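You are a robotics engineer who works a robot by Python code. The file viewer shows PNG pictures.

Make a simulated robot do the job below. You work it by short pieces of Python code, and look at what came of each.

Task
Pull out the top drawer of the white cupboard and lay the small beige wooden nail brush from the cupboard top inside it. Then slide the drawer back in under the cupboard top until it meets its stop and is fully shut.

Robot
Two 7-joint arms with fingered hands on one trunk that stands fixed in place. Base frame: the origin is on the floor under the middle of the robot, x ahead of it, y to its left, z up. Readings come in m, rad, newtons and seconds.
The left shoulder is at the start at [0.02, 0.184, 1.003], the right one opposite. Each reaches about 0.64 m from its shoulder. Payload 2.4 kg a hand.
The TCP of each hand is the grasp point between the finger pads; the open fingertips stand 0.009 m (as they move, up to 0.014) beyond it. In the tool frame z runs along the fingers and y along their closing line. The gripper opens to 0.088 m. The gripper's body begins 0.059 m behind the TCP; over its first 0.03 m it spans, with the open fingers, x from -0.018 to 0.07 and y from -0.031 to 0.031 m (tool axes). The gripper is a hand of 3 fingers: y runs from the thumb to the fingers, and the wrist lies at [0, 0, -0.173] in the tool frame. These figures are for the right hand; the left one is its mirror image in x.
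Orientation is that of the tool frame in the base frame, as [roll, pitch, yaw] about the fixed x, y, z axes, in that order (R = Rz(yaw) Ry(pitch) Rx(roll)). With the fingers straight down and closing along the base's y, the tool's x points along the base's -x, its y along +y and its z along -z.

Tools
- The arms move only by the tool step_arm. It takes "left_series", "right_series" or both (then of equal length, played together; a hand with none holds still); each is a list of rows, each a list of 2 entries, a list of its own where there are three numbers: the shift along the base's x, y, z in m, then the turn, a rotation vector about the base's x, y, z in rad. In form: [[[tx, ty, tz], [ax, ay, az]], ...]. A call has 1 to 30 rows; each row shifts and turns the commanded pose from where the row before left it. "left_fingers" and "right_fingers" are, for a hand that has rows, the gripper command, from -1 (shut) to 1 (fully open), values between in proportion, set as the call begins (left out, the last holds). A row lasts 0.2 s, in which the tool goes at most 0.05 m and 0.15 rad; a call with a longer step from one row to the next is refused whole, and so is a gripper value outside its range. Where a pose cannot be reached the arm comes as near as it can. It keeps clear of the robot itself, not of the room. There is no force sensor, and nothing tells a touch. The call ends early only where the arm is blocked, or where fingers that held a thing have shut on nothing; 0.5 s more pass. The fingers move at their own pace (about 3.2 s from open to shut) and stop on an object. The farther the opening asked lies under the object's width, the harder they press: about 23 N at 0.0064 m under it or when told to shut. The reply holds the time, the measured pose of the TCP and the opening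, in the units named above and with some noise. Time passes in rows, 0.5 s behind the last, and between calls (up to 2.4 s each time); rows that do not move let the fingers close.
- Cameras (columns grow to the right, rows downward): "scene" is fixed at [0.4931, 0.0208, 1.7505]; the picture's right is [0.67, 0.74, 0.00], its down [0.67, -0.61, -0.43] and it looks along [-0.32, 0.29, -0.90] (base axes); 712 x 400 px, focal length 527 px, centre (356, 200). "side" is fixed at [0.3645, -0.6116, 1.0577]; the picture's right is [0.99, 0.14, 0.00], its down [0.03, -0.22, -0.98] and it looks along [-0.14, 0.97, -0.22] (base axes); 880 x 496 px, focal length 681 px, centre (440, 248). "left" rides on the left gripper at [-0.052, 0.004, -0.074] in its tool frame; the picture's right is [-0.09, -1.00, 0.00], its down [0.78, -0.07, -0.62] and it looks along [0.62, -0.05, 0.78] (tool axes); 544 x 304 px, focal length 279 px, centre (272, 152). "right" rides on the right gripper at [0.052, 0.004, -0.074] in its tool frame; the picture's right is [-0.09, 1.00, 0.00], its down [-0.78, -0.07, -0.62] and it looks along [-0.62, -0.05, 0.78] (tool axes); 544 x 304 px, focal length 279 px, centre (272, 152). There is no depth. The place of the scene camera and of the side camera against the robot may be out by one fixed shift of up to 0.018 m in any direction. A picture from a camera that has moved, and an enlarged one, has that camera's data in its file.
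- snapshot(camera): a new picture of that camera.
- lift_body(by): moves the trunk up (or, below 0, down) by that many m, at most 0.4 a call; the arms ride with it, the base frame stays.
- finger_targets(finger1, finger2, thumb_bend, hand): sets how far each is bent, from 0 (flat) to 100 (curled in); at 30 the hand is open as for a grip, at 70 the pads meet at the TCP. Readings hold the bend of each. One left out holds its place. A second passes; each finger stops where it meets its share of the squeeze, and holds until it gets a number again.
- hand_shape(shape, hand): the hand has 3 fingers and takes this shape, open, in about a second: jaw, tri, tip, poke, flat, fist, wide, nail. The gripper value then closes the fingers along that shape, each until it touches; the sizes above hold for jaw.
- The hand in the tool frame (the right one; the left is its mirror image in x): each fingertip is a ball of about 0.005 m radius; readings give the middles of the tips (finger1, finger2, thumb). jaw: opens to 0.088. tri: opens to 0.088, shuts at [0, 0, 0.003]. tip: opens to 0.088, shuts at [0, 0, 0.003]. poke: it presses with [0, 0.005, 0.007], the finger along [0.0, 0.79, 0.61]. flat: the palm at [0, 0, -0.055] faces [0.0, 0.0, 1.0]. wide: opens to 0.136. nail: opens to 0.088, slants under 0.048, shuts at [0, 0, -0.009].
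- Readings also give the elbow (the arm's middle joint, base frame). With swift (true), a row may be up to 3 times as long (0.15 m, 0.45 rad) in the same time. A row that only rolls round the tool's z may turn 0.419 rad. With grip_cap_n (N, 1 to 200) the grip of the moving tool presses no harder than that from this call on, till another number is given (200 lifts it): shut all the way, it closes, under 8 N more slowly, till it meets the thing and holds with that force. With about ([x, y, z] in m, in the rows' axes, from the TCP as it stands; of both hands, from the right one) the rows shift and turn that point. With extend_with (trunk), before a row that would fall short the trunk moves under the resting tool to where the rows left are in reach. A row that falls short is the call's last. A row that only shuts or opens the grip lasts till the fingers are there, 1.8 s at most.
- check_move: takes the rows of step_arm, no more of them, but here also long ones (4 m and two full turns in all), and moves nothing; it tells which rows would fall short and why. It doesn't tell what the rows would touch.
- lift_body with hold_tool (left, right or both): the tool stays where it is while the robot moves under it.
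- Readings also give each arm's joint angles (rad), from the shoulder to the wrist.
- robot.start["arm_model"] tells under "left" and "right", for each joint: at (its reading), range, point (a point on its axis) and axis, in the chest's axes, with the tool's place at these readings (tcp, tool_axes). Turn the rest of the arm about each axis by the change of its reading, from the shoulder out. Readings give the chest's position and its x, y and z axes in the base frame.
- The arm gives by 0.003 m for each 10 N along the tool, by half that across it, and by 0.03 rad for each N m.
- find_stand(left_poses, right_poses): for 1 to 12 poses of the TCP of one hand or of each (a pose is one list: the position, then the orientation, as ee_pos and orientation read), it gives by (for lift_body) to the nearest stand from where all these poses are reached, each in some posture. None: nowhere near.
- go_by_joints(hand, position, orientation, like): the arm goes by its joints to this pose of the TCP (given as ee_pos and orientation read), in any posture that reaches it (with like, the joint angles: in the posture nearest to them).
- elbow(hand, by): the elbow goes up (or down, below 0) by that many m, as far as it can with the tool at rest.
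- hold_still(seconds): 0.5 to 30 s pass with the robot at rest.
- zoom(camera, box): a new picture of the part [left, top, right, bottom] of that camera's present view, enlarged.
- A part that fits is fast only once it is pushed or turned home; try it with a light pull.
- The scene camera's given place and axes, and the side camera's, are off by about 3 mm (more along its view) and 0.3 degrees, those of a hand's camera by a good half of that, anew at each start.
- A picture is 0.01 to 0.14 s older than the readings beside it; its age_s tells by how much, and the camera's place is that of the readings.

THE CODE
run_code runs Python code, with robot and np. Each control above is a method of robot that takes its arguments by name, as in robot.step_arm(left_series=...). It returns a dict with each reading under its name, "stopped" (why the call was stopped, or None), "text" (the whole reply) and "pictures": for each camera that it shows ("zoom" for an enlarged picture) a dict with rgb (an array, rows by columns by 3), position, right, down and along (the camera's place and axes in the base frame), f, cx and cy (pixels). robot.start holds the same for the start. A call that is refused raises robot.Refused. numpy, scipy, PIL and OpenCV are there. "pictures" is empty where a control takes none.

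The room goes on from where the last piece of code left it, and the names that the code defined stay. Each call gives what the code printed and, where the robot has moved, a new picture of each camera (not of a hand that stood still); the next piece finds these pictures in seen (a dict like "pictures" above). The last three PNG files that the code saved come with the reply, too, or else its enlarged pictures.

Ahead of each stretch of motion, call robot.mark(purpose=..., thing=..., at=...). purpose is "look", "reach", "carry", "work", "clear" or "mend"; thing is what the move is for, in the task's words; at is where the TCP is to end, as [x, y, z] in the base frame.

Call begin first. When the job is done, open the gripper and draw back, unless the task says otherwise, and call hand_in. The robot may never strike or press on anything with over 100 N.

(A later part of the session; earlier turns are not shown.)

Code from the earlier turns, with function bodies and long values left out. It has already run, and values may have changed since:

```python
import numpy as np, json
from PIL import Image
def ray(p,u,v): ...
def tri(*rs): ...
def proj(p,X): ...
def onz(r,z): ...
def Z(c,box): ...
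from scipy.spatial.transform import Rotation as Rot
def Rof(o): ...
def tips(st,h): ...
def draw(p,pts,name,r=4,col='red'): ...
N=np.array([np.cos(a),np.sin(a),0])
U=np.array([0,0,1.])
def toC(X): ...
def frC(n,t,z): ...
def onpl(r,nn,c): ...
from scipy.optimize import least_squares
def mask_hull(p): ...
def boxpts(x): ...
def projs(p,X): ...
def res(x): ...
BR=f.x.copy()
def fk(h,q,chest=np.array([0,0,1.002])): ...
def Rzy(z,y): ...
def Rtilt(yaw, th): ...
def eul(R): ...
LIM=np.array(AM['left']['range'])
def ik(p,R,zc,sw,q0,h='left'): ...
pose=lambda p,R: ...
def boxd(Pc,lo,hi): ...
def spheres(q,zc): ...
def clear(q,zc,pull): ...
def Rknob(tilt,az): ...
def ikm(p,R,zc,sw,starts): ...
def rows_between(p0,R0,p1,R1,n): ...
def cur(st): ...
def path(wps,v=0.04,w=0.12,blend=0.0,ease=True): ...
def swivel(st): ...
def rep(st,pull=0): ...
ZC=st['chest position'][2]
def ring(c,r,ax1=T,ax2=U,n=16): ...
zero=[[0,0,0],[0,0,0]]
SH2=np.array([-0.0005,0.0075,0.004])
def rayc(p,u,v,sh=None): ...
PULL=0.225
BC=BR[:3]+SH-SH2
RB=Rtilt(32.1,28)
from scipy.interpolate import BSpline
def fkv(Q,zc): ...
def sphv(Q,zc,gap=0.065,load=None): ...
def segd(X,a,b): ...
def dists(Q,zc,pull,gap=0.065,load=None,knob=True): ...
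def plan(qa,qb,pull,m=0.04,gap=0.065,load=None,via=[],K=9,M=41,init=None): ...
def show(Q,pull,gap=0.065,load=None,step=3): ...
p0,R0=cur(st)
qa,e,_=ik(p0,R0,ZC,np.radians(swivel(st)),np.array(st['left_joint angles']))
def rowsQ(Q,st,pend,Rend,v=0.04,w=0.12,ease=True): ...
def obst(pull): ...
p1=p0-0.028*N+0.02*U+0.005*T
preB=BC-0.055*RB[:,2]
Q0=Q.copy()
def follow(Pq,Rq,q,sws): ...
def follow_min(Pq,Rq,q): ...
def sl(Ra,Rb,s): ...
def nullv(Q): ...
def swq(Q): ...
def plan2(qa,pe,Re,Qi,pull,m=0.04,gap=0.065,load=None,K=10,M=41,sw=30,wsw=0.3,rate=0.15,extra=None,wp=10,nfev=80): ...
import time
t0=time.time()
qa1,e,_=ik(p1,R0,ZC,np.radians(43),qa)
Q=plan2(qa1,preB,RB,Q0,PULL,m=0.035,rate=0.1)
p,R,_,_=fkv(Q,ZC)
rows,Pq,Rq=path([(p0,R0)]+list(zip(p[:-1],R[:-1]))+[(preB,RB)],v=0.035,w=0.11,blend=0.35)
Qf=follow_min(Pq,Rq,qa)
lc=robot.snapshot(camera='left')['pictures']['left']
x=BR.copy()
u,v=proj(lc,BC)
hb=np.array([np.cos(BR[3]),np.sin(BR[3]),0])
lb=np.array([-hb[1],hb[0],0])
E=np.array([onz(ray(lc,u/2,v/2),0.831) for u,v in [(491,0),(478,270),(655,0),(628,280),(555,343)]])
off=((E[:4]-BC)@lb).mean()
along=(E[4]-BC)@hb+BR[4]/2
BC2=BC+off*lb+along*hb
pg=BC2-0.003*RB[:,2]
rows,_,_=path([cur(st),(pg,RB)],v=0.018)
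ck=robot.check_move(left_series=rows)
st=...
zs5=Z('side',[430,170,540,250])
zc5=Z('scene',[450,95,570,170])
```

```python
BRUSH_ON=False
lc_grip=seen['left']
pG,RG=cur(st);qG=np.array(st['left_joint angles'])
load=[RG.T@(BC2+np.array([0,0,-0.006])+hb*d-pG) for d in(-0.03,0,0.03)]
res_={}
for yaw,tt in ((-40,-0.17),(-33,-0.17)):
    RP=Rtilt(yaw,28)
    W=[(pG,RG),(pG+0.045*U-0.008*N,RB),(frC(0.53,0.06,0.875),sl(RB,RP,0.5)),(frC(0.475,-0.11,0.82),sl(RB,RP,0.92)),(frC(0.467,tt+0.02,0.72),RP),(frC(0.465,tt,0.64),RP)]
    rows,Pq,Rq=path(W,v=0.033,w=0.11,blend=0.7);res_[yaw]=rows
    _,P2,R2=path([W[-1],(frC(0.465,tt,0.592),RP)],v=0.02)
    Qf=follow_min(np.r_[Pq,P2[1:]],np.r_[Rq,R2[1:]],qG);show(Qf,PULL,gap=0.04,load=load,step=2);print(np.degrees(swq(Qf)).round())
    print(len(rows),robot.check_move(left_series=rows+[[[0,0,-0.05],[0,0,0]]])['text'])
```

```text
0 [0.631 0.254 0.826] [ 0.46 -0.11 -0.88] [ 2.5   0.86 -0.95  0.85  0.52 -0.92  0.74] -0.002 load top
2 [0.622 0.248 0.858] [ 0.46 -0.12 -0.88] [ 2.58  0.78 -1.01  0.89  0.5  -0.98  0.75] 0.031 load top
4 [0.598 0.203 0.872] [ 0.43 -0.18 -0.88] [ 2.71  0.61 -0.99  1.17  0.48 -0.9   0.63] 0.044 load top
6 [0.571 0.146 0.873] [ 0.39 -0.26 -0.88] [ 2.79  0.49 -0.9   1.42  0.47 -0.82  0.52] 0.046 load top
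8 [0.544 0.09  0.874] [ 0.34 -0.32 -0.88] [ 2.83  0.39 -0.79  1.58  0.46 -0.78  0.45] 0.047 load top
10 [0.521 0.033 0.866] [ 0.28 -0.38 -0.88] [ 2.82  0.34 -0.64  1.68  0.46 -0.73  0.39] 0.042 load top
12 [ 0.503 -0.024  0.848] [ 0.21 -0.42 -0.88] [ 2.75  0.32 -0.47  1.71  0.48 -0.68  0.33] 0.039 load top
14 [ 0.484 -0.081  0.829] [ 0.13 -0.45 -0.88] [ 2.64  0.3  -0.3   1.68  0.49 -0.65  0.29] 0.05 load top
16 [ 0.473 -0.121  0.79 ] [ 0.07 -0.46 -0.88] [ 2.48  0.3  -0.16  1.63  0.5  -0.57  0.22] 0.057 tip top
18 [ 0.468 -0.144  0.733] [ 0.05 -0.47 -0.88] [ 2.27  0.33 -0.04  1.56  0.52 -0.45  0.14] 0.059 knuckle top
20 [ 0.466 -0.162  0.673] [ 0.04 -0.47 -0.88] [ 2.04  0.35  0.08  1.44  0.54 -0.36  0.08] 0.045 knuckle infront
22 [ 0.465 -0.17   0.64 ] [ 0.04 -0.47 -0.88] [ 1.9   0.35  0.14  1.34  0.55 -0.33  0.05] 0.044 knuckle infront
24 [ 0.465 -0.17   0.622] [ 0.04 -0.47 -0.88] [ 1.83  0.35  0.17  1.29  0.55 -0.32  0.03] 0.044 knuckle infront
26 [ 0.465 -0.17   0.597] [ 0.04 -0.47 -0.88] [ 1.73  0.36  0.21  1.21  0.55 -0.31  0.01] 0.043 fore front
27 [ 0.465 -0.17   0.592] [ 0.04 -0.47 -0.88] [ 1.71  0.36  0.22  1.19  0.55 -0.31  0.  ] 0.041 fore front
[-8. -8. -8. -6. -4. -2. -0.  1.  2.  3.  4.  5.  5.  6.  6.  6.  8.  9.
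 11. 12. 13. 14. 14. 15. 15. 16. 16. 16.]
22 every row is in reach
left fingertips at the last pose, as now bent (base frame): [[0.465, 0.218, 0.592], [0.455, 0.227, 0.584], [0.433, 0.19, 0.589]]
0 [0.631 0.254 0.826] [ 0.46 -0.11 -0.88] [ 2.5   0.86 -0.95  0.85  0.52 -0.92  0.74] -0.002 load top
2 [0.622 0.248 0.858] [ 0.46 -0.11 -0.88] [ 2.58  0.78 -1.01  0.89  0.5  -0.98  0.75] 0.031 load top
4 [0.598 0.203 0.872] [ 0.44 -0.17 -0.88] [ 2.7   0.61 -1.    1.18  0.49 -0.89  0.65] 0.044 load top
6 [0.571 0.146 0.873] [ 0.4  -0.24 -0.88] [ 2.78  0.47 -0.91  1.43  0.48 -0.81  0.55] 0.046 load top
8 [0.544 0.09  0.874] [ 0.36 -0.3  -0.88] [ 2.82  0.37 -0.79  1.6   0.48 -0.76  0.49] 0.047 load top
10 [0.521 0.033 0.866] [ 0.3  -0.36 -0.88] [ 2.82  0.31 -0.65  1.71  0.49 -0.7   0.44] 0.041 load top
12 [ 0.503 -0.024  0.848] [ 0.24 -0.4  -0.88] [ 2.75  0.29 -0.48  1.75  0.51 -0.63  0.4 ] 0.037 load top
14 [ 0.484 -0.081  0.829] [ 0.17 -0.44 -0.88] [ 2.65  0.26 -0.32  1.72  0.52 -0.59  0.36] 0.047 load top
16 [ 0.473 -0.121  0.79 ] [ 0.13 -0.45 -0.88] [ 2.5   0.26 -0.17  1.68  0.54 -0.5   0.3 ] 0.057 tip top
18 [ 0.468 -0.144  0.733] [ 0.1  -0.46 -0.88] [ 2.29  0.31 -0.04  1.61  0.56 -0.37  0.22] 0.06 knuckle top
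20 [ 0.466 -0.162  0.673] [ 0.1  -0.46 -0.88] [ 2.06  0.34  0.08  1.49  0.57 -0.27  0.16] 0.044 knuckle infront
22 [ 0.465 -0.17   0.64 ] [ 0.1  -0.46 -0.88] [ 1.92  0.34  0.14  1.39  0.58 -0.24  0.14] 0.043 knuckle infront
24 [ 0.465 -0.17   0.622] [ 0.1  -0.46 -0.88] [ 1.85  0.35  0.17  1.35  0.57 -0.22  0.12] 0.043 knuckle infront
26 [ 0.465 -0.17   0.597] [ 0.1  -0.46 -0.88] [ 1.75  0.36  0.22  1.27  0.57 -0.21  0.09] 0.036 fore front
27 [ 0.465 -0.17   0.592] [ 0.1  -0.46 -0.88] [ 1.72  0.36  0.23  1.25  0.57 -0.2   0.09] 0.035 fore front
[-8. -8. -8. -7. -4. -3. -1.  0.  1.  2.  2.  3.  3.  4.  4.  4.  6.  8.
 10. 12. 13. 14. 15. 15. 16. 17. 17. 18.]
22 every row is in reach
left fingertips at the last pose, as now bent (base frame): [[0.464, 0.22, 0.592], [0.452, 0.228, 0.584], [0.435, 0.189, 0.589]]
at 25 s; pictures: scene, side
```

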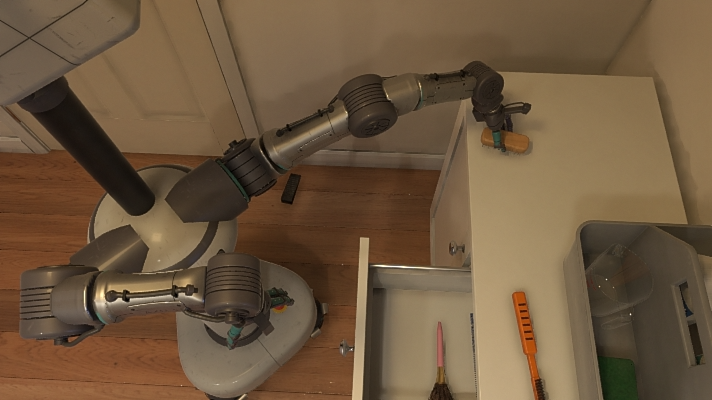

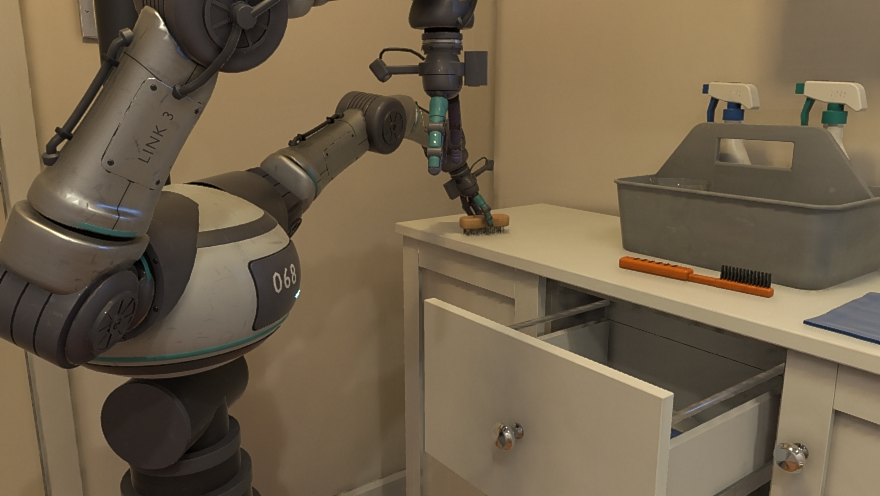

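```python
def gam(p,name,g=0.7,k=1):
    a=p['rgb'].astype(float);lo,hi=np.percentile(a,[0.5,99.5]);a=np.clip((a-lo)/(hi-lo),0,1)**g*255
    im=Image.fromarray(a.astype(np.uint8));im.resize((im.width*k,im.height*k),Image.LANCZOS).save(name)
zr6=Z('right',[290,40,544,220]);gam(zr6,'a.png',k=2)
zc6=Z('scene',[350,250,490,320]);gam(zc6,'b.png')
zs6=Z('side',[560,280,800,470]);gam(zs6,'c.png')
```

```text
at 25 s; pictures: a.png, b.png, c.png
```

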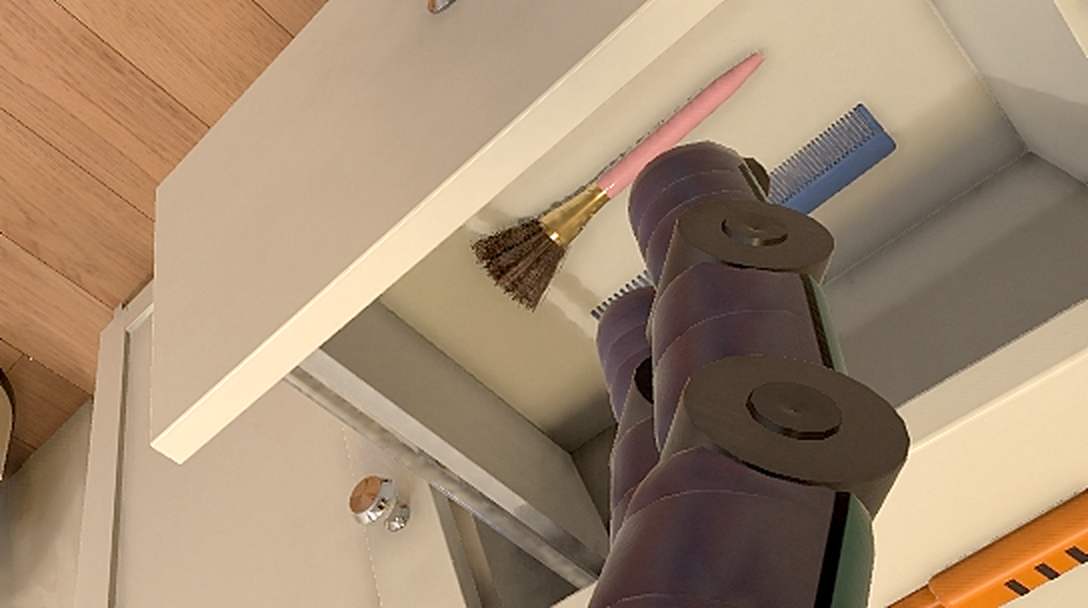

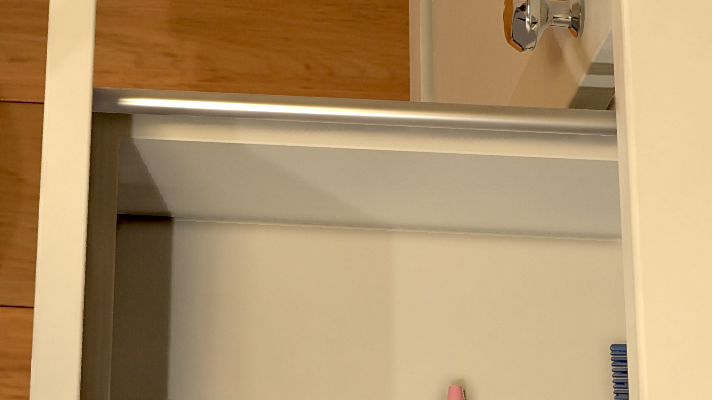

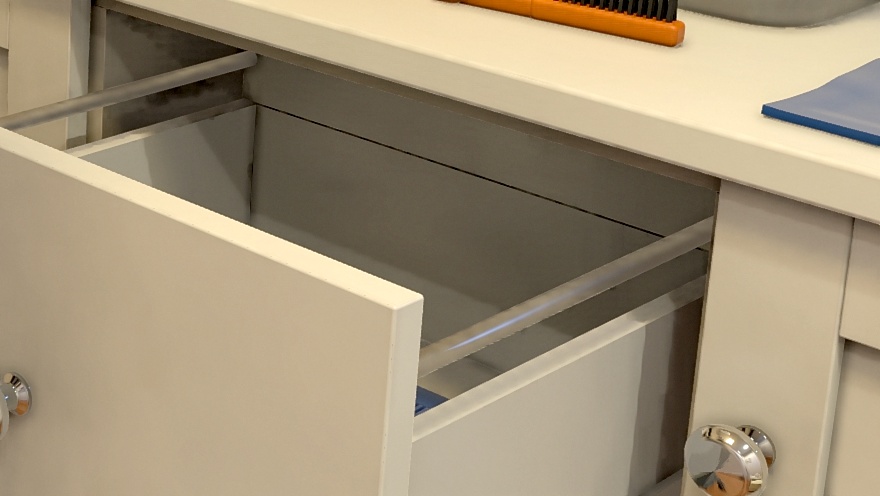

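```python
for a_,b_ in [((611,345),(430,52)),((456,387),(379.5,27.5))]:
    x,e=tri(rayc(zc6,*a_),ray(zr6,*b_));print(toC(x),e)
for z in (0.555,0.565,0.575):
    print(z,'back edge n: side',toC(onz(rayc(zs6,470,355),z))[0],toC(onz(rayc(zs6,505,372),z))[0],'right',toC(onz(ray(zr6,415,141),z))[0],toC(onz(ray(zr6,514,76),z))[0],
      'left edge t: scene',toC(onz(rayc(zc6,600,238),z))[1],'right',toC(onz(ray(zr6,466,0),z))[1])
RP=Rtilt(-40,28)
robot.mark(purpose='carry',thing='small beige wooden nail brush',at=frC(0.465,-0.17,0.593).tolist())
st=robot.step_arm(left_series=res_[-40]);rep(st,PULL)
lc7=robot.snapshot(camera='left')['pictures']['left'];gam(lc7,'a.png',k=2)
zc7=Z('scene',[340,290,500,400]);gam(zc7,'b.png')
zr7=Z('right',[290,40,544,220]);gam(zr7,'c.png',k=2)
```

```text
[ 0.6008 -0.046   0.5676] [0.0007, 0.0007]
[ 0.5318 -0.0682  0.5691] [0.0008, 0.0008]
0.555 back edge n: side 0.7349283779282948 0.7321663087890623 right 0.7149301233566646 0.7152223862014571 left edge t: scene 0.0052347258396719 right 0.008136332317508542
0.565 back edge n: side 0.7165764349115816 0.7138697511571342 right 0.704480379138045 0.7047669404056859 left edge t: scene 0.002337782702575221 right 0.005366009968261494
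0.575 back edge n: side 0.6982244918948682 0.695573193525206 right 0.6940306349194253 0.6943114946099146 left edge t: scene -0.0005591604345213855 right 0.0025956876190144154
stopped None t 30.0 p [0.4459 0.2094 0.6411] C [ 0.4632 -0.1676  0.6411] z [ 0.0438 -0.4677 -0.8828] gap 0.0308 [59.0, 58.0, 53.0]
 tips [[-0.0085, 0.0182, 0.0032], [0.0079, 0.018, 0.0035], [0.0001, -0.0243, 0.0016]]
 q [1.915, 0.36, 0.148, 1.36, 0.51, -0.314, 0.08] elbow [0.2407, 0.2651, 0.9628] sw 16 chest [0.0008, -0.0005, 0.9124] (0.047, 'hand', 'infront')
at 30 s; pictures: scene, left, side, a.png, b.png, c.png
```

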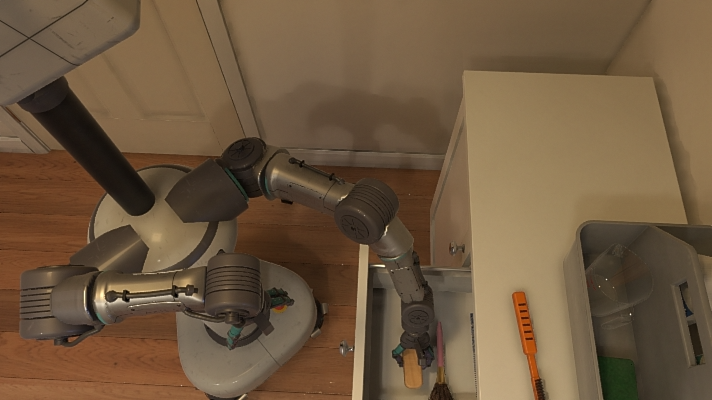

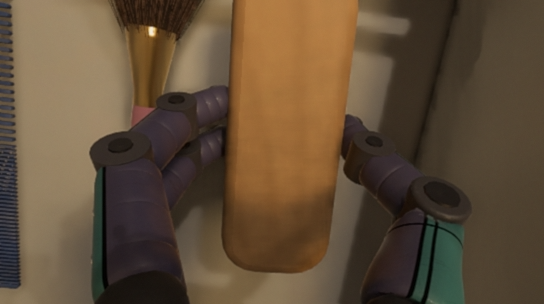

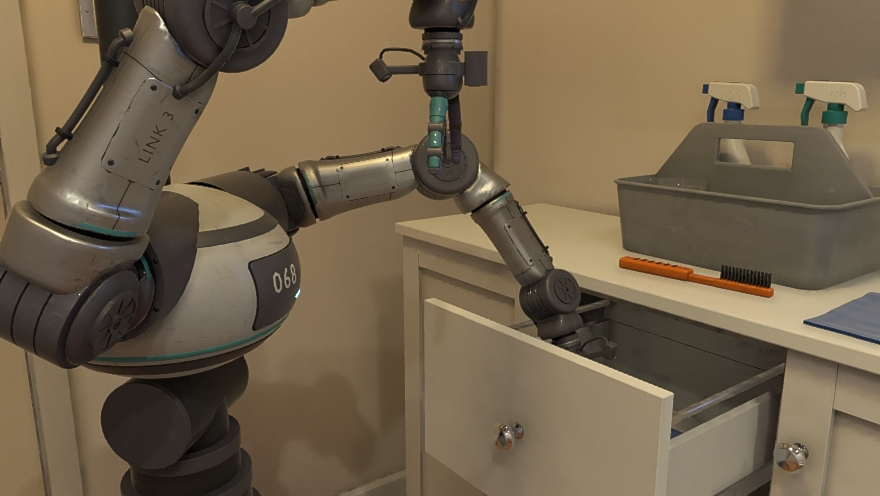

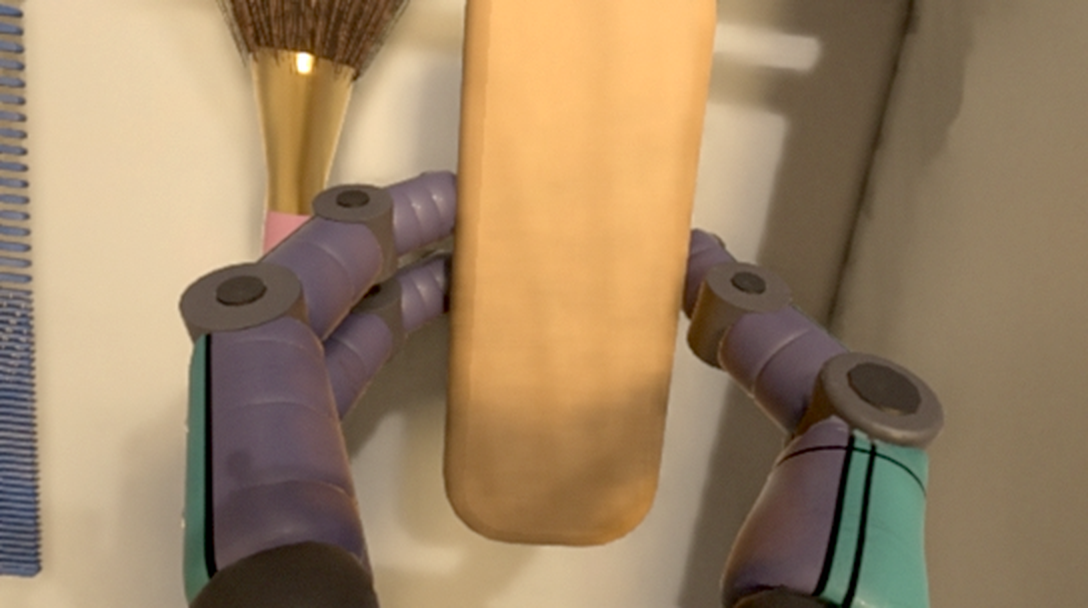

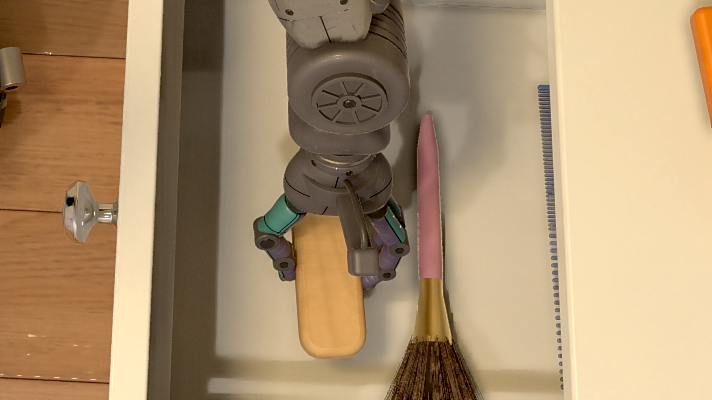

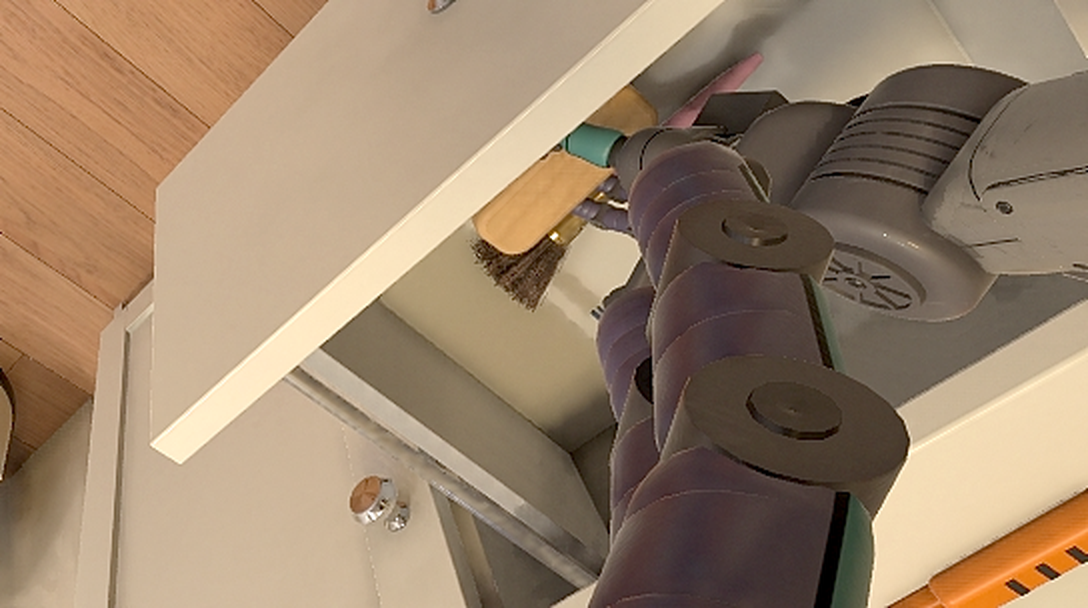

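```python
for r2 in (rayc(zc6,611,345),ray(zr6,430,52)):
    x,e=tri(ray(lc7,20.5,287.5),r2);print('comb',toC(x),e)
for r2 in (rayc(zc7,431,279),ray(zr6,301,95)):
    x,e=tri(ray(lc7,148,106.5),r2);print('pink',toC(x),e)
for z in (0.56,0.565,0.57,0.575):
    print(z,toC(onz(ray(lc7,456.5,0),z)),toC(onz(ray(lc7,415,165),z)),toC(onz(rayc(zc6,117,213),z)))
print('cupboard top z from brush', BC2[2]-(BR[2]-0.7995))
```

```text
comb [ 0.5983 -0.0459  0.571 ] [0.0023, 0.0023]
comb [ 0.595  -0.0464  0.574 ] [0.0005, 0.0005]
pink [ 0.5324 -0.1654  0.5644] [0.0005, 0.0005]
pink [ 0.5247 -0.1668  0.5851] [0.001, 0.001]
0.56 [ 0.3661 -0.2544  0.56  ] [ 0.3652 -0.1557  0.56  ] [0.3805 0.0046 0.56  ]
0.565 [ 0.3691 -0.2522  0.565 ] [ 0.3682 -0.1564  0.565 ] [0.3804 0.0032 0.565 ]
0.57 [ 0.3721 -0.25    0.57  ] [ 0.3712 -0.1571  0.57  ] [0.3803 0.0017 0.57  ]
0.575 [ 0.3751 -0.2478  0.575 ] [ 0.3743 -0.1578  0.575 ] [0.3802 0.0003 0.575 ]
cupboard top z from brush 0.7979888298210164
at 30 s; pictures: none, as the robot has not moved
```

```python
for f_ in (0.565,0.57,0.575,0.58):
    dl=toC(onz(ray(lc7,20.5,287.5),f_+0.002))[0]-toC(onz(ray(lc7,415,165),f_))[0]
    ds=toC(onz(rayc(zc6,611,345),f_+0.002))[0]-toC(onz(rayc(zc6,117,213),0.69))[0]
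    print(f_,dl,ds)
pp=frC(0.463,-0.168,0.5985)
rows,_,_=path([cur(st),(pp,RP)],v=0.011)
st=robot.step_arm(left_series=rows);rep(st,PULL)
lc8=robot.snapshot(camera='left')['pictures']['left'];gam(lc8,'a.png',k=2)
zc8=Z('scene',[370,330,470,400]);gam(zc8,'b.png')
```

```text
0.565 0.23171533668492894 0.22269728529012234
0.57 0.22464040678196945 0.2216687709587063
0.575 0.21756547687900996 0.22064025662729014
0.58 0.21049054697605046 0.2196117422958741
stopped None t 31.5 p [0.4472 0.2096 0.5986] C [ 0.4643 -0.1684  0.5986] z [ 0.0426 -0.4705 -0.8814] gap 0.0308 [59.0, 59.0, 53.0]
 tips [[-0.0085, 0.0182, 0.0032], [0.0079, 0.018, 0.0035], [0.0001, -0.0243, 0.0016]]
 q [1.745, 0.377, 0.223, 1.237, 0.508, -0.288, 0.031] elbow [0.2445, 0.2673, 0.9293] sw 18 chest [0.0003, -0.0007, 0.9125] (0.041, 'wrist', 'sideL')
at 32 s; pictures: scene, left, side, a.png, b.png
```

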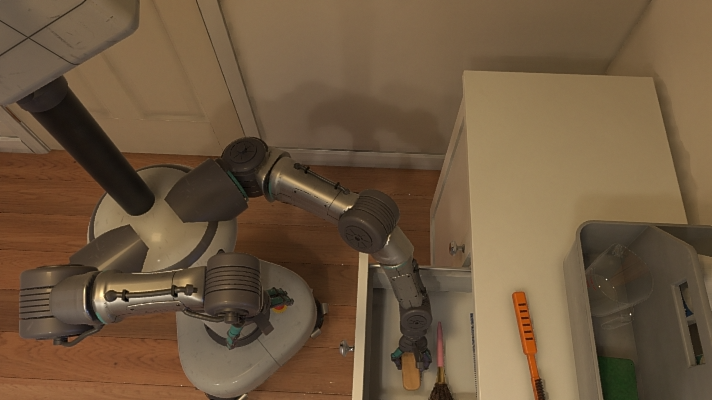

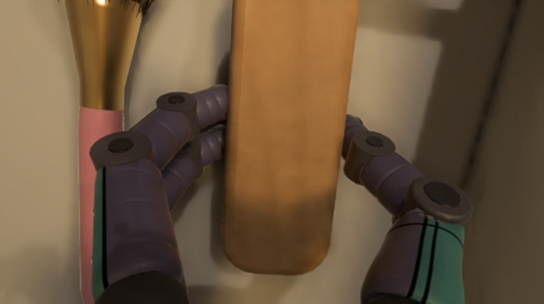

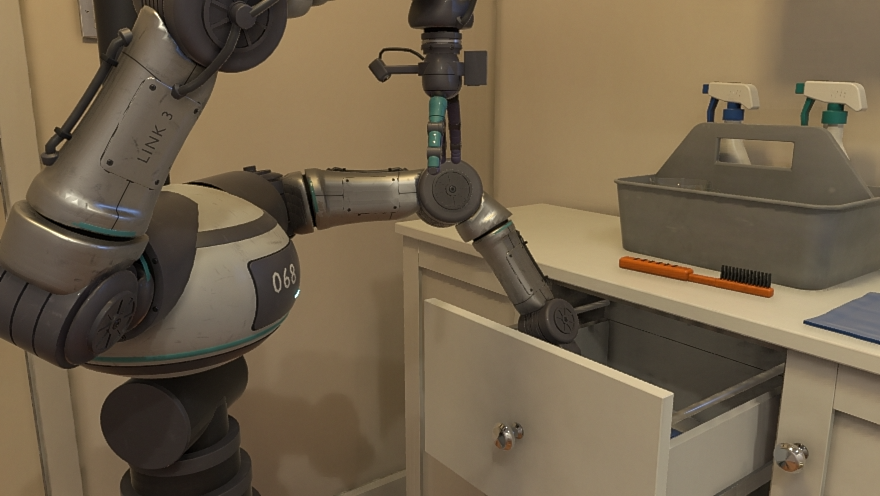

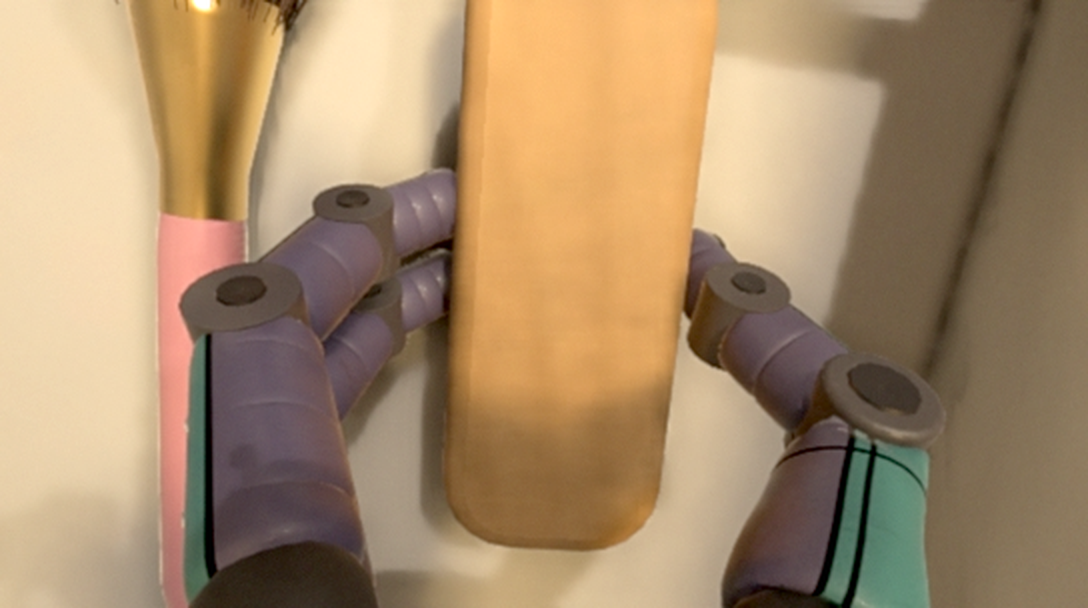

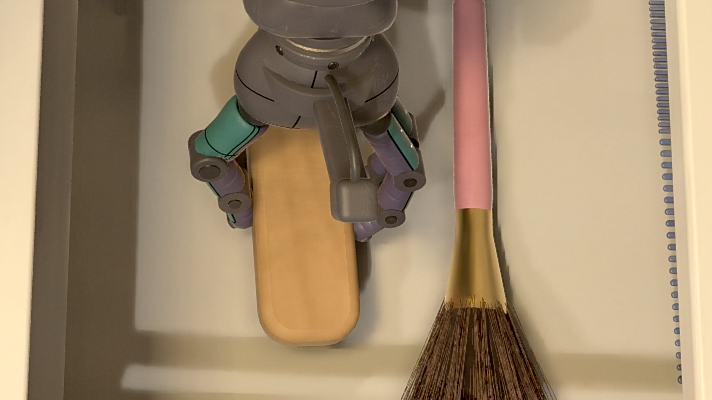

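```python
def wall_n(p,uvs,z,t=-0.18):
    A,B=[toC(onz(ray(p,*uv),z)) for uv in uvs];return A[0]+(B[0]-A[0])*(t-A[1])/(B[1]-A[1])
zz=np.linspace(0.55,0.59,41)
dd=np.array([wall_n(lc7,[(456.5,0),(415,165)],z)-wall_n(lc8,[(517,0),(464,187)],z) for z in zz]);zf=zz[np.abs(dd).argmin()]
x,e=tri(ray(lc7,148,106.5),ray(lc8,102,108.5));print('floor',zf,'pink axis',toC(x),e)
print([ (z,round(wall_n(lc8,[(517,0),(464,187)],z),4)) for z in (0.565,0.57,0.575)])
if zf>0.566:
    robot.mark(purpose='clear',thing='small beige wooden nail brush',at=frC(0.46,-0.15,0.70).tolist())
    st=robot.step_arm(left_series=[zero],left_fingers=0.25);rep(st,PULL)
p0,R0=cur(st);qa=np.array(st['left_joint angles'])
pu=frC(0.458,-0.16,0.70)
_,Pa,Ra=path([(p0,R0),(pu,RP)],v=0.03);qu=follow_min(Pa,Ra,qa)[-1]
RS=Rtilt(25,68)
ps0=frC(0.318,-0.15,0.715)
W=[(pu,RP),(frC(0.43,-0.18,0.81),sl(RP,RS,0.3)),(frC(0.35,-0.19,0.83),sl(RP,RS,0.6)),(frC(0.305,-0.17,0.78),sl(RP,RS,0.85)),(ps0,RS)]
_,Pa,Ra=path(W,v=0.02,w=0.06,blend=1,ease=False);Qi=follow_min(Pa,Ra,qu);show(Qi,PULL,gap=0.02,step=3)
Q=plan2(qu,ps0,RS,Qi,PULL,m=0.035,gap=0.02,rate=0.1,sw=40);show(Q,PULL,gap=0.02);print(np.degrees(swq(Q))[::4])
```

```text
floor 0.5700000000000001 pink axis [ 0.5196 -0.1684  0.5969] [0.0002, 0.0002]
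[(0.565, np.float64(0.3674)), (0.57, np.float64(0.3715)), (0.575, np.float64(0.3755))]
stopped None t 33.1 p [0.4472 0.2089 0.5977] C [ 0.4638 -0.1689  0.5977] z [ 0.0434 -0.4686 -0.8823] gap 0.0542 [45.0, 45.0, 45.0]
 tips [[-0.0076, 0.0324, 0.0023], [0.0081, 0.0321, 0.0041], [-0.0004, -0.0342, 0.0029]]
 q [1.738, 0.375, 0.225, 1.232, 0.508, -0.288, 0.031] elbow [0.2458, 0.2667, 0.924] sw 18 chest [0.0007, -0.0005, 0.9123] (0.04, 'fore', 'front')
0 [ 0.458 -0.16   0.7  ] [ 0.04 -0.47 -0.88] [ 2.15  0.34  0.05  1.53  0.5  -0.37  0.14] 0.053 knuckle infront
3 [ 0.446 -0.169  0.748] [ 0.16 -0.52 -0.84] [ 2.35  0.32  0.07  1.74  0.58 -0.18  0.21] 0.045 box front
6 [ 0.433 -0.177  0.795] [ 0.29 -0.55 -0.78] [ 2.53  0.26  0.09  1.9   0.67 -0.02  0.31] 0.051 knuckle front
9 [ 0.405 -0.183  0.816] [ 0.41 -0.56 -0.72] [2.62 0.25 0.21 2.08 0.74 0.26 0.42] 0.041 tip front
12 [ 0.37  -0.187  0.825] [ 0.53 -0.54 -0.65] [2.64 0.2  0.38 2.23 0.79 0.58 0.62] 0.021 wrist rfing
15 [ 0.34  -0.185  0.818] [ 0.64 -0.51 -0.58] [2.6  0.08 0.51 2.33 0.84 0.88 0.87] 0.025 fore rfing
18 [ 0.316 -0.175  0.792] [ 0.74 -0.45 -0.5 ] [ 2.46 -0.09  0.6   2.38  0.9   1.19  1.15] 0.019 tip front
21 [ 0.311 -0.161  0.751] [ 0.82 -0.38 -0.42] [ 2.24 -0.25  0.56  2.32  0.95  1.42  1.42] 0.014 fore rfing
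23 [ 0.318 -0.15   0.715] [ 0.87 -0.32 -0.37] [ 2.04 -0.32  0.47  2.23  0.96  1.53  1.56] -0.007 elbow rfing
cost 0.33070465935139365
0 [ 0.458 -0.16   0.7  ] [ 0.04 -0.47 -0.88] [ 2.15  0.34  0.05  1.53  0.5  -0.37  0.14] 0.053 knuckle infront
3 [ 0.45  -0.168  0.724] [ 0.09 -0.54 -0.84] [ 2.25  0.4   0.11  1.65  0.54 -0.24  0.12] 0.049 hand front
6 [ 0.442 -0.175  0.747] [ 0.14 -0.6  -0.79] [ 2.33  0.46  0.17  1.77  0.57 -0.11  0.12] 0.041 box front
9 [ 0.433 -0.183  0.771] [ 0.2  -0.65 -0.73] [2.39 0.53 0.25 1.87 0.58 0.04 0.13] 0.036 box front
12 [ 0.421 -0.19   0.791] [ 0.26 -0.69 -0.68] [2.42 0.59 0.34 1.97 0.58 0.21 0.16] 0.035 box front
15 [ 0.406 -0.197  0.807] [ 0.33 -0.71 -0.62] [2.42 0.63 0.45 2.07 0.57 0.41 0.23] 0.035 tip front
18 [ 0.386 -0.203  0.818] [ 0.39 -0.71 -0.58] [2.4  0.62 0.56 2.17 0.55 0.62 0.34] 0.036 tip front
21 [ 0.362 -0.209  0.824] [ 0.46 -0.7  -0.54] [2.37 0.56 0.65 2.25 0.56 0.84 0.47] 0.035 tip front
24 [ 0.338 -0.213  0.825] [ 0.53 -0.68 -0.51] [2.33 0.46 0.74 2.31 0.59 1.05 0.61] 0.035 wrist rfing
27 [ 0.316 -0.215  0.819] [ 0.58 -0.65 -0.49] [2.27 0.34 0.82 2.33 0.65 1.24 0.75] 0.034 tip front
30 [ 0.302 -0.208  0.802] [ 0.64 -0.6  -0.48] [2.2  0.24 0.85 2.34 0.7  1.4  0.88] 0.034 tip front
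33 [ 0.299 -0.195  0.778] [ 0.71 -0.53 -0.47] [2.1  0.15 0.83 2.34 0.72 1.56 1.01] 0.029 tip front
36 [ 0.304 -0.177  0.751] [ 0.78 -0.44 -0.44] [1.99 0.08 0.78 2.31 0.73 1.7  1.13] 0.024 tip front
39 [ 0.315 -0.157  0.724] [ 0.85 -0.35 -0.39] [1.86 0.03 0.7  2.25 0.75 1.82 1.24] 0.015 tip front
40 [ 0.318 -0.15   0.715] [ 0.87 -0.32 -0.37] [1.82 0.02 0.67 2.23 0.75 1.85 1.28] 0.012 tip front
[13.4243 20.9946 29.3898 38.1504 44.5734 46.6265 45.7707 44.8813 45.2606
 45.6702 45.7872]
at 33 s; pictures: scene, left, side
```

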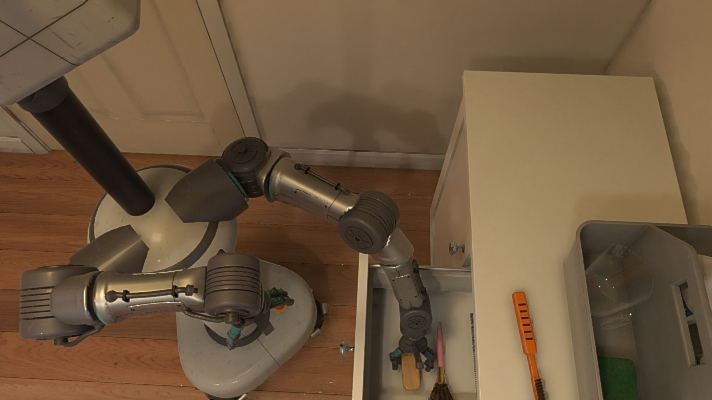

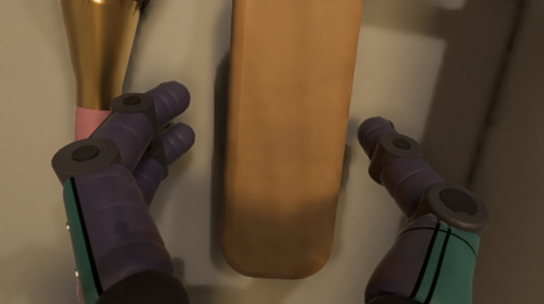

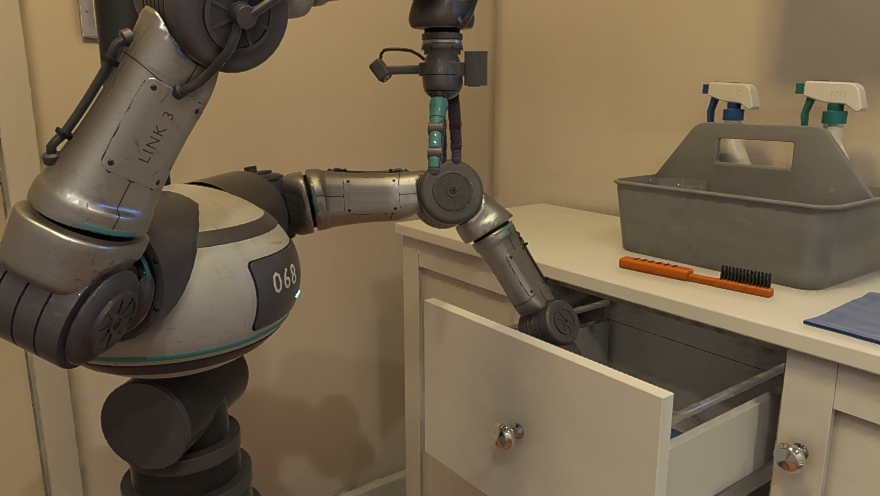

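```python
RS=Rtilt(27,66)
ps0=frC(0.316,-0.15,0.705)
Q=plan2(qu,ps0,RS,Q,PULL,m=0.035,gap=0.02,rate=0.1,sw=42)
p,R,_,_=fkv(Q,ZC)
rowsA,PA,RA_=path([(p0,R0),(pu,RP)],v=0.03)
rowsB,PB,RB_=path([(pu,RP)]+list(zip(p[1:-1],R[1:-1]))+[(ps0,RS)],v=0.03,w=0.11,blend=0.35)
Qf=follow_min(np.r_[PA,PB[1:]],np.r_[RA_,RB_[1:]],qa);show(Qf,PULL,gap=0.025,step=2);print(np.degrees(swq(Qf)).round())
d,nm,_,_=dists(Qf,ZC,PULL,0.025);print(d['rfing'].min(1).round(3))
for sw in (32,38,44):
    q,e,_=ik(ps0,RS,ZC,np.radians(sw),Qf[-1]);d,nm,_,_=dists(q[None],ZC,PULL,0.0);print(sw,q.round(2),{k:round(v.min(),3) for k,v in d.items() if v.min()<0.06})
pe=frC(0.562,-0.15,0.705)
rowsC,PC,RC=path([(ps0,RS),(pe,RS)],v=0.05,ease=False)
Qc=follow_min(PC,RC,Qf[-1])
d,nm,_,_=dists(Qc[-1:],ZC,0,0.0);print(Qc[-1],{k:(round(v.min(),3),nm[v.argmin()]) for k,v in d.items() if v.min()<0.06})
print(len(rowsA),len(rowsB),robot.check_move(left_series=(rowsA+rowsB+rowsC)[:30])['text'])
```

```text
cost 0.39556822779053247
0 [ 0.464 -0.169  0.598] [ 0.04 -0.47 -0.88] [ 1.73  0.38  0.23  1.23  0.51 -0.29  0.03] 0.042 fore front
2 [ 0.462 -0.166  0.627] [ 0.04 -0.47 -0.88] [ 1.86  0.38  0.18  1.34  0.51 -0.29  0.05] 0.046 hand infront
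4 [ 0.459 -0.162  0.675] [ 0.04 -0.47 -0.88] [ 2.06  0.36  0.1   1.48  0.5  -0.33  0.1 ] 0.046 knuckle infront
6 [ 0.458 -0.16   0.7  ] [ 0.04 -0.47 -0.88] [ 2.15  0.34  0.05  1.53  0.5  -0.37  0.14] 0.051 knuckle infront
8 [ 0.448 -0.17   0.73 ] [ 0.1  -0.56 -0.82] [ 2.27  0.42  0.13  1.68  0.54 -0.21  0.12] 0.047 hand front
10 [ 0.431 -0.185  0.776] [ 0.21 -0.67 -0.71] [2.39 0.56 0.28 1.9  0.56 0.08 0.15] 0.035 box front
12 [ 0.399 -0.2    0.81 ] [ 0.35 -0.72 -0.6 ] [2.42 0.63 0.48 2.11 0.52 0.48 0.31] 0.033 tip front
14 [ 0.35  -0.211  0.825] [ 0.5  -0.69 -0.52] [2.37 0.48 0.67 2.29 0.56 0.95 0.59] 0.035 tip front
16 [ 0.305 -0.208  0.806] [ 0.64 -0.6  -0.48] [2.25 0.22 0.82 2.34 0.71 1.35 0.9 ] 0.032 fore rfing
18 [ 0.302 -0.18   0.756] [ 0.77 -0.45 -0.46] [2.05 0.06 0.78 2.31 0.78 1.63 1.15] 0.025 tip front
20 [ 0.313 -0.155  0.714] [ 0.86 -0.31 -0.42] [ 1.86 -0.01  0.68  2.22  0.81  1.78  1.29] 0.016 tip front
21 [ 0.316 -0.15   0.705] [ 0.87 -0.28 -0.41] [ 1.82 -0.02  0.66  2.19  0.81  1.8   1.32] 0.014 tip front
[18. 18. 17. 16. 15. 14. 13. 16. 21. 27. 34. 40. 44. 45. 44. 42. 42. 42.
 43. 43. 44. 44.]
[0.132 0.13  0.126 0.123 0.122 0.122 0.122 0.13  0.146 0.147 0.134 0.109
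 0.08  0.052 0.036 0.037 0.032 0.03  0.029 0.028 0.025 0.027]
32 [ 1.92 -0.17  0.56  2.19  0.91  1.65  1.44] {'front': np.float64(0.018), 'infront': np.float64(0.02), 'knob': np.float64(0.018), 'rfing': np.float64(-0.003), 'rhand': np.float64(0.051), 'chest': np.float64(0.043)}
38 [ 1.87 -0.1   0.61  2.19  0.86  1.73  1.38] {'front': np.float64(0.018), 'infront': np.float64(0.02), 'knob': np.float64(0.018), 'rfing': np.float64(0.01), 'chest': np.float64(0.05)}
44 [ 1.82 -0.02  0.66  2.19  0.81  1.8   1.32] {'front': np.float64(0.018), 'infront': np.float64(0.02), 'knob': np.float64(0.018), 'rfing': np.float64(0.026), 'chest': np.float64(0.057)}
[1.8801 0.3661 0.2831 1.5125 0.423  0.9147 1.0234] {'top': (np.float64(0.028), 'cam'), 'front': (np.float64(-0.003), 'tip'), 'knob': (np.float64(0.019), 'tip')}
6 15 every row is in reach
left fingertips at the last pose, as now bent (base frame): [[0.494, 0.324, 0.711], [0.489, 0.321, 0.696], [0.521, 0.263, 0.704]]
at 33 s; pictures: scene, side
```

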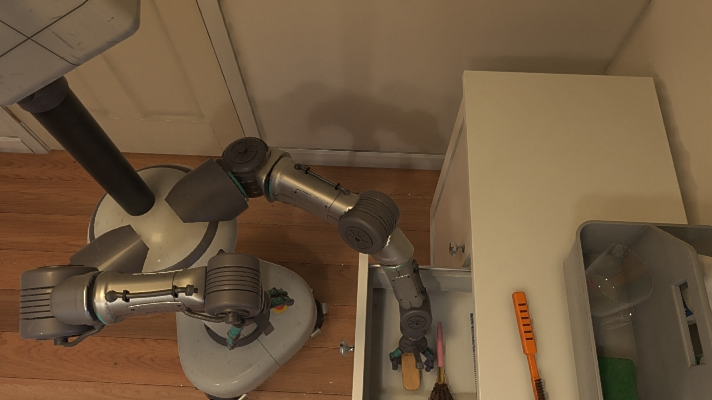

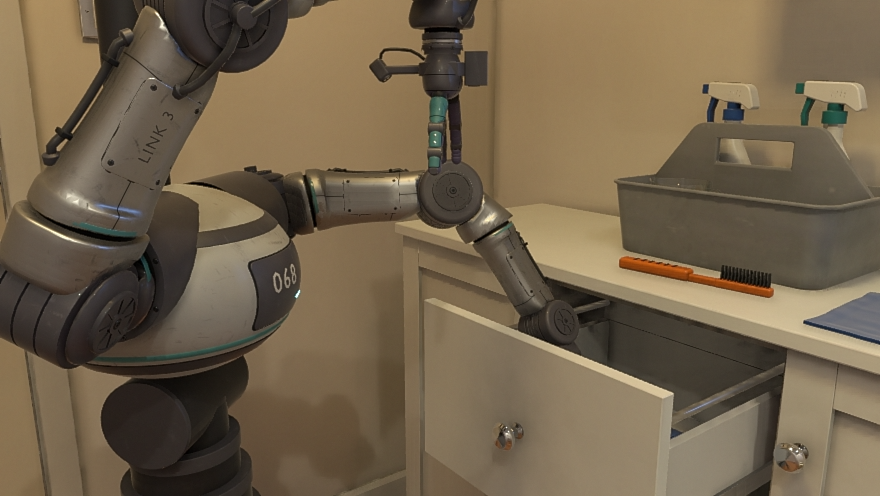

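```python
def ex(s,p,R,Q):
    d,_,_,_=dists(Q,ZC,PULL,0.02)
    return np.r_[np.maximum(0,0.05-d['rfing'].min(1))*20,np.maximum(0,Q[:,5]-1.75)*1.0,np.maximum(0,Q[:,3]-2.33)*1.5]
plans={}
for yw,th,tt,zz_ in ((35,58,-0.15,0.705),(42,55,-0.15,0.705),(45,62,-0.15,0.705)):
    RS=Rtilt(yw,th);ps0=frC(0.320,tt,zz_)
    Qn=plan2(qu,ps0,RS,Q,PULL,m=0.03,gap=0.02,rate=0.1,sw=50,extra=ex)
    p,R,_,_=fkv(Qn,ZC)
    rowsB,PB,RB_=path([(pu,RP)]+list(zip(p[1:-1],R[1:-1]))+[(ps0,RS)],v=0.03,w=0.11,blend=0.35)
    Qf=follow_min(PB,RB_,qu);print(yw,th);show(Qf,PULL,gap=0.02,step=2);print(np.degrees(swq(Qf)).round())
    d,nm,_,_=dists(Qf,ZC,PULL,0.025);print(d['rfing'].min(1).round(3))
    plans[yw]=(rowsB,RS,ps0,Qf)
    print(robot.check_move(left_series=(rowsA+rowsB)[:30])['text'][:160])
```

```text
cost 0.4058714225753682
35 58
0 [ 0.458 -0.16   0.7  ] [ 0.04 -0.47 -0.88] [ 2.15  0.34  0.05  1.53  0.5  -0.37  0.14] 0.053 knuckle infront
2 [ 0.447 -0.17   0.729] [ 0.1  -0.55 -0.83] [ 2.27  0.41  0.13  1.69  0.54 -0.2   0.13] 0.046 hand front
4 [ 0.427 -0.184  0.772] [ 0.21 -0.66 -0.72] [2.38 0.56 0.28 1.91 0.55 0.09 0.15] 0.03 box front
6 [ 0.398 -0.198  0.805] [ 0.33 -0.73 -0.59] [2.39 0.67 0.49 2.12 0.47 0.47 0.29] 0.029 tip front
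8 [ 0.351 -0.214  0.82 ] [ 0.46 -0.75 -0.48] [2.29 0.57 0.7  2.29 0.42 0.94 0.56] 0.03 tip front
10 [ 0.307 -0.218  0.801] [ 0.58 -0.67 -0.46] [2.15 0.33 0.84 2.34 0.54 1.35 0.83] 0.029 tip front
12 [ 0.297 -0.198  0.764] [ 0.68 -0.52 -0.52] [2.01 0.21 0.88 2.31 0.69 1.55 0.99] 0.03 tip front
14 [ 0.302 -0.173  0.733] [ 0.77 -0.34 -0.54] [1.9  0.14 0.86 2.25 0.82 1.69 1.1 ] 0.027 tip front
16 [ 0.316 -0.154  0.71 ] [ 0.82 -0.18 -0.54] [1.8  0.12 0.83 2.15 0.9  1.76 1.17] 0.015 tip front
17 [ 0.32  -0.15   0.705] [ 0.84 -0.15 -0.53] [1.79 0.12 0.82 2.13 0.91 1.78 1.18] 0.012 tip front
[13. 16. 21. 27. 34. 41. 46. 49. 49. 48. 49. 50. 51. 52. 53. 54. 54. 54.]
[0.122 0.129 0.144 0.145 0.133 0.112 0.088 0.066 0.05  0.052 0.047 0.045
 0.045 0.045 0.05  0.055 0.056 0.057]
every row is in reach
left fingertips at the last pose, as now bent (base frame): [[0.319, 0.152, 0.71], [0.313, 0.147, 0.696], [0.354, 0.094, 0.704]]
cost 0.44808462118837283
42 55
0 [ 0.458 -0.16   0.7  ] [ 0.04 -0.47 -0.88] [ 2.15  0.34  0.05  1.53  0.5  -0.37  0.14] 0.053 knuckle infront
2 [ 0.446 -0.17   0.729] [ 0.1  -0.55 -0.83] [ 2.27  0.41  0.13  1.69  0.54 -0.2   0.13] 0.046 hand front
4 [ 0.426 -0.185  0.773] [ 0.21 -0.67 -0.72] [2.39 0.56 0.28 1.91 0.55 0.09 0.15] 0.03 box front
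6 [ 0.397 -0.198  0.806] [ 0.33 -0.74 -0.59] [2.39 0.68 0.49 2.12 0.47 0.48 0.29] 0.029 tip front
8 [ 0.351 -0.213  0.82 ] [ 0.46 -0.75 -0.48] [2.29 0.58 0.7  2.3  0.42 0.94 0.57] 0.03 tip front
10 [ 0.308 -0.217  0.803] [ 0.58 -0.67 -0.46] [2.15 0.34 0.85 2.34 0.55 1.34 0.84] 0.029 tip front
12 [ 0.297 -0.199  0.767] [ 0.67 -0.53 -0.53] [2.03 0.22 0.89 2.31 0.7  1.53 1.  ] 0.03 tip front
14 [ 0.299 -0.178  0.741] [ 0.75 -0.34 -0.57] [1.93 0.16 0.9  2.24 0.86 1.66 1.1 ] 0.03 tip front
16 [ 0.309 -0.159  0.717] [ 0.8  -0.15 -0.58] [1.83 0.12 0.89 2.13 0.99 1.73 1.16] 0.023 tip front
18 [ 0.32  -0.15   0.705] [ 0.82 -0.04 -0.57] [1.79 0.12 0.87 2.06 1.03 1.76 1.18] 0.013 tip front
[13. 16. 21. 27. 34. 41. 47. 49. 50. 49. 49. 50. 51. 52. 54. 55. 56. 56.
 56.]
[0.122 0.129 0.145 0.145 0.132 0.111 0.087 0.066 0.051 0.052 0.047 0.045
 0.044 0.044 0.044 0.047 0.053 0.055 0.056]
every row is in reach
left fingertips at the last pose, as now bent (base frame): [[0.316, 0.15, 0.71], [0.31, 0.143, 0.697], [0.357, 0.097, 0.704]]
cost 0.5117146302720634
45 62
0 [ 0.458 -0.16   0.7  ] [ 0.04 -0.47 -0.88] [ 2.15  0.34  0.05  1.53  0.5  -0.37  0.14] 0.053 knuckle infront
2 [ 0.446 -0.169  0.729] [ 0.1  -0.55 -0.83] [ 2.27  0.4   0.12  1.69  0.54 -0.21  0.13] 0.046 hand front
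4 [ 0.426 -0.184  0.772] [ 0.21 -0.66 -0.73] [2.39 0.54 0.27 1.91 0.56 0.09 0.16] 0.03 box front
6 [ 0.398 -0.196  0.805] [ 0.33 -0.73 -0.6 ] [2.4  0.66 0.47 2.12 0.49 0.46 0.3 ] 0.029 tip front
8 [ 0.354 -0.211  0.82 ] [ 0.45 -0.75 -0.49] [2.31 0.59 0.68 2.29 0.42 0.91 0.57] 0.029 tip front
10 [ 0.309 -0.218  0.804] [ 0.57 -0.68 -0.47] [2.17 0.35 0.84 2.34 0.54 1.3  0.84] 0.028 tip front
12 [ 0.297 -0.201  0.768] [ 0.66 -0.54 -0.52] [2.03 0.23 0.88 2.32 0.68 1.51 1.01] 0.03 tip front
14 [ 0.299 -0.18   0.741] [ 0.75 -0.37 -0.55] [1.93 0.15 0.89 2.25 0.83 1.65 1.12] 0.03 tip front
16 [ 0.305 -0.163  0.72 ] [ 0.81 -0.18 -0.55] [1.84 0.09 0.89 2.14 0.97 1.76 1.19] 0.026 tip front
18 [ 0.317 -0.152  0.707] [ 0.87 -0.03 -0.49] [1.76 0.04 0.85 2.01 1.04 1.85 1.24] 0.017 tip front
19 [ 0.32  -0.15   0.705] [ 0.88 -0.   -0.47] [1.74 0.03 0.84 1.99 1.05 1.86 1.25] 0.015 tip front
[13. 16. 20. 26. 33. 40. 45. 48. 49. 48. 49. 49. 51. 52. 53. 54. 55. 55.
 55. 55.]
[0.122 0.129 0.143 0.143 0.131 0.11  0.088 0.067 0.052 0.05  0.048 0.046
 0.044 0.044 0.044 0.046 0.047 0.043 0.042 0.042]
every row is in reach
left fingertips at the last pose, as now bent (base frame): [[0.314, 0.149, 0.711], [0.31, 0.143, 0.696], [0.358, 0.099, 0.704]]
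at 33 s; pictures: scene, side
```

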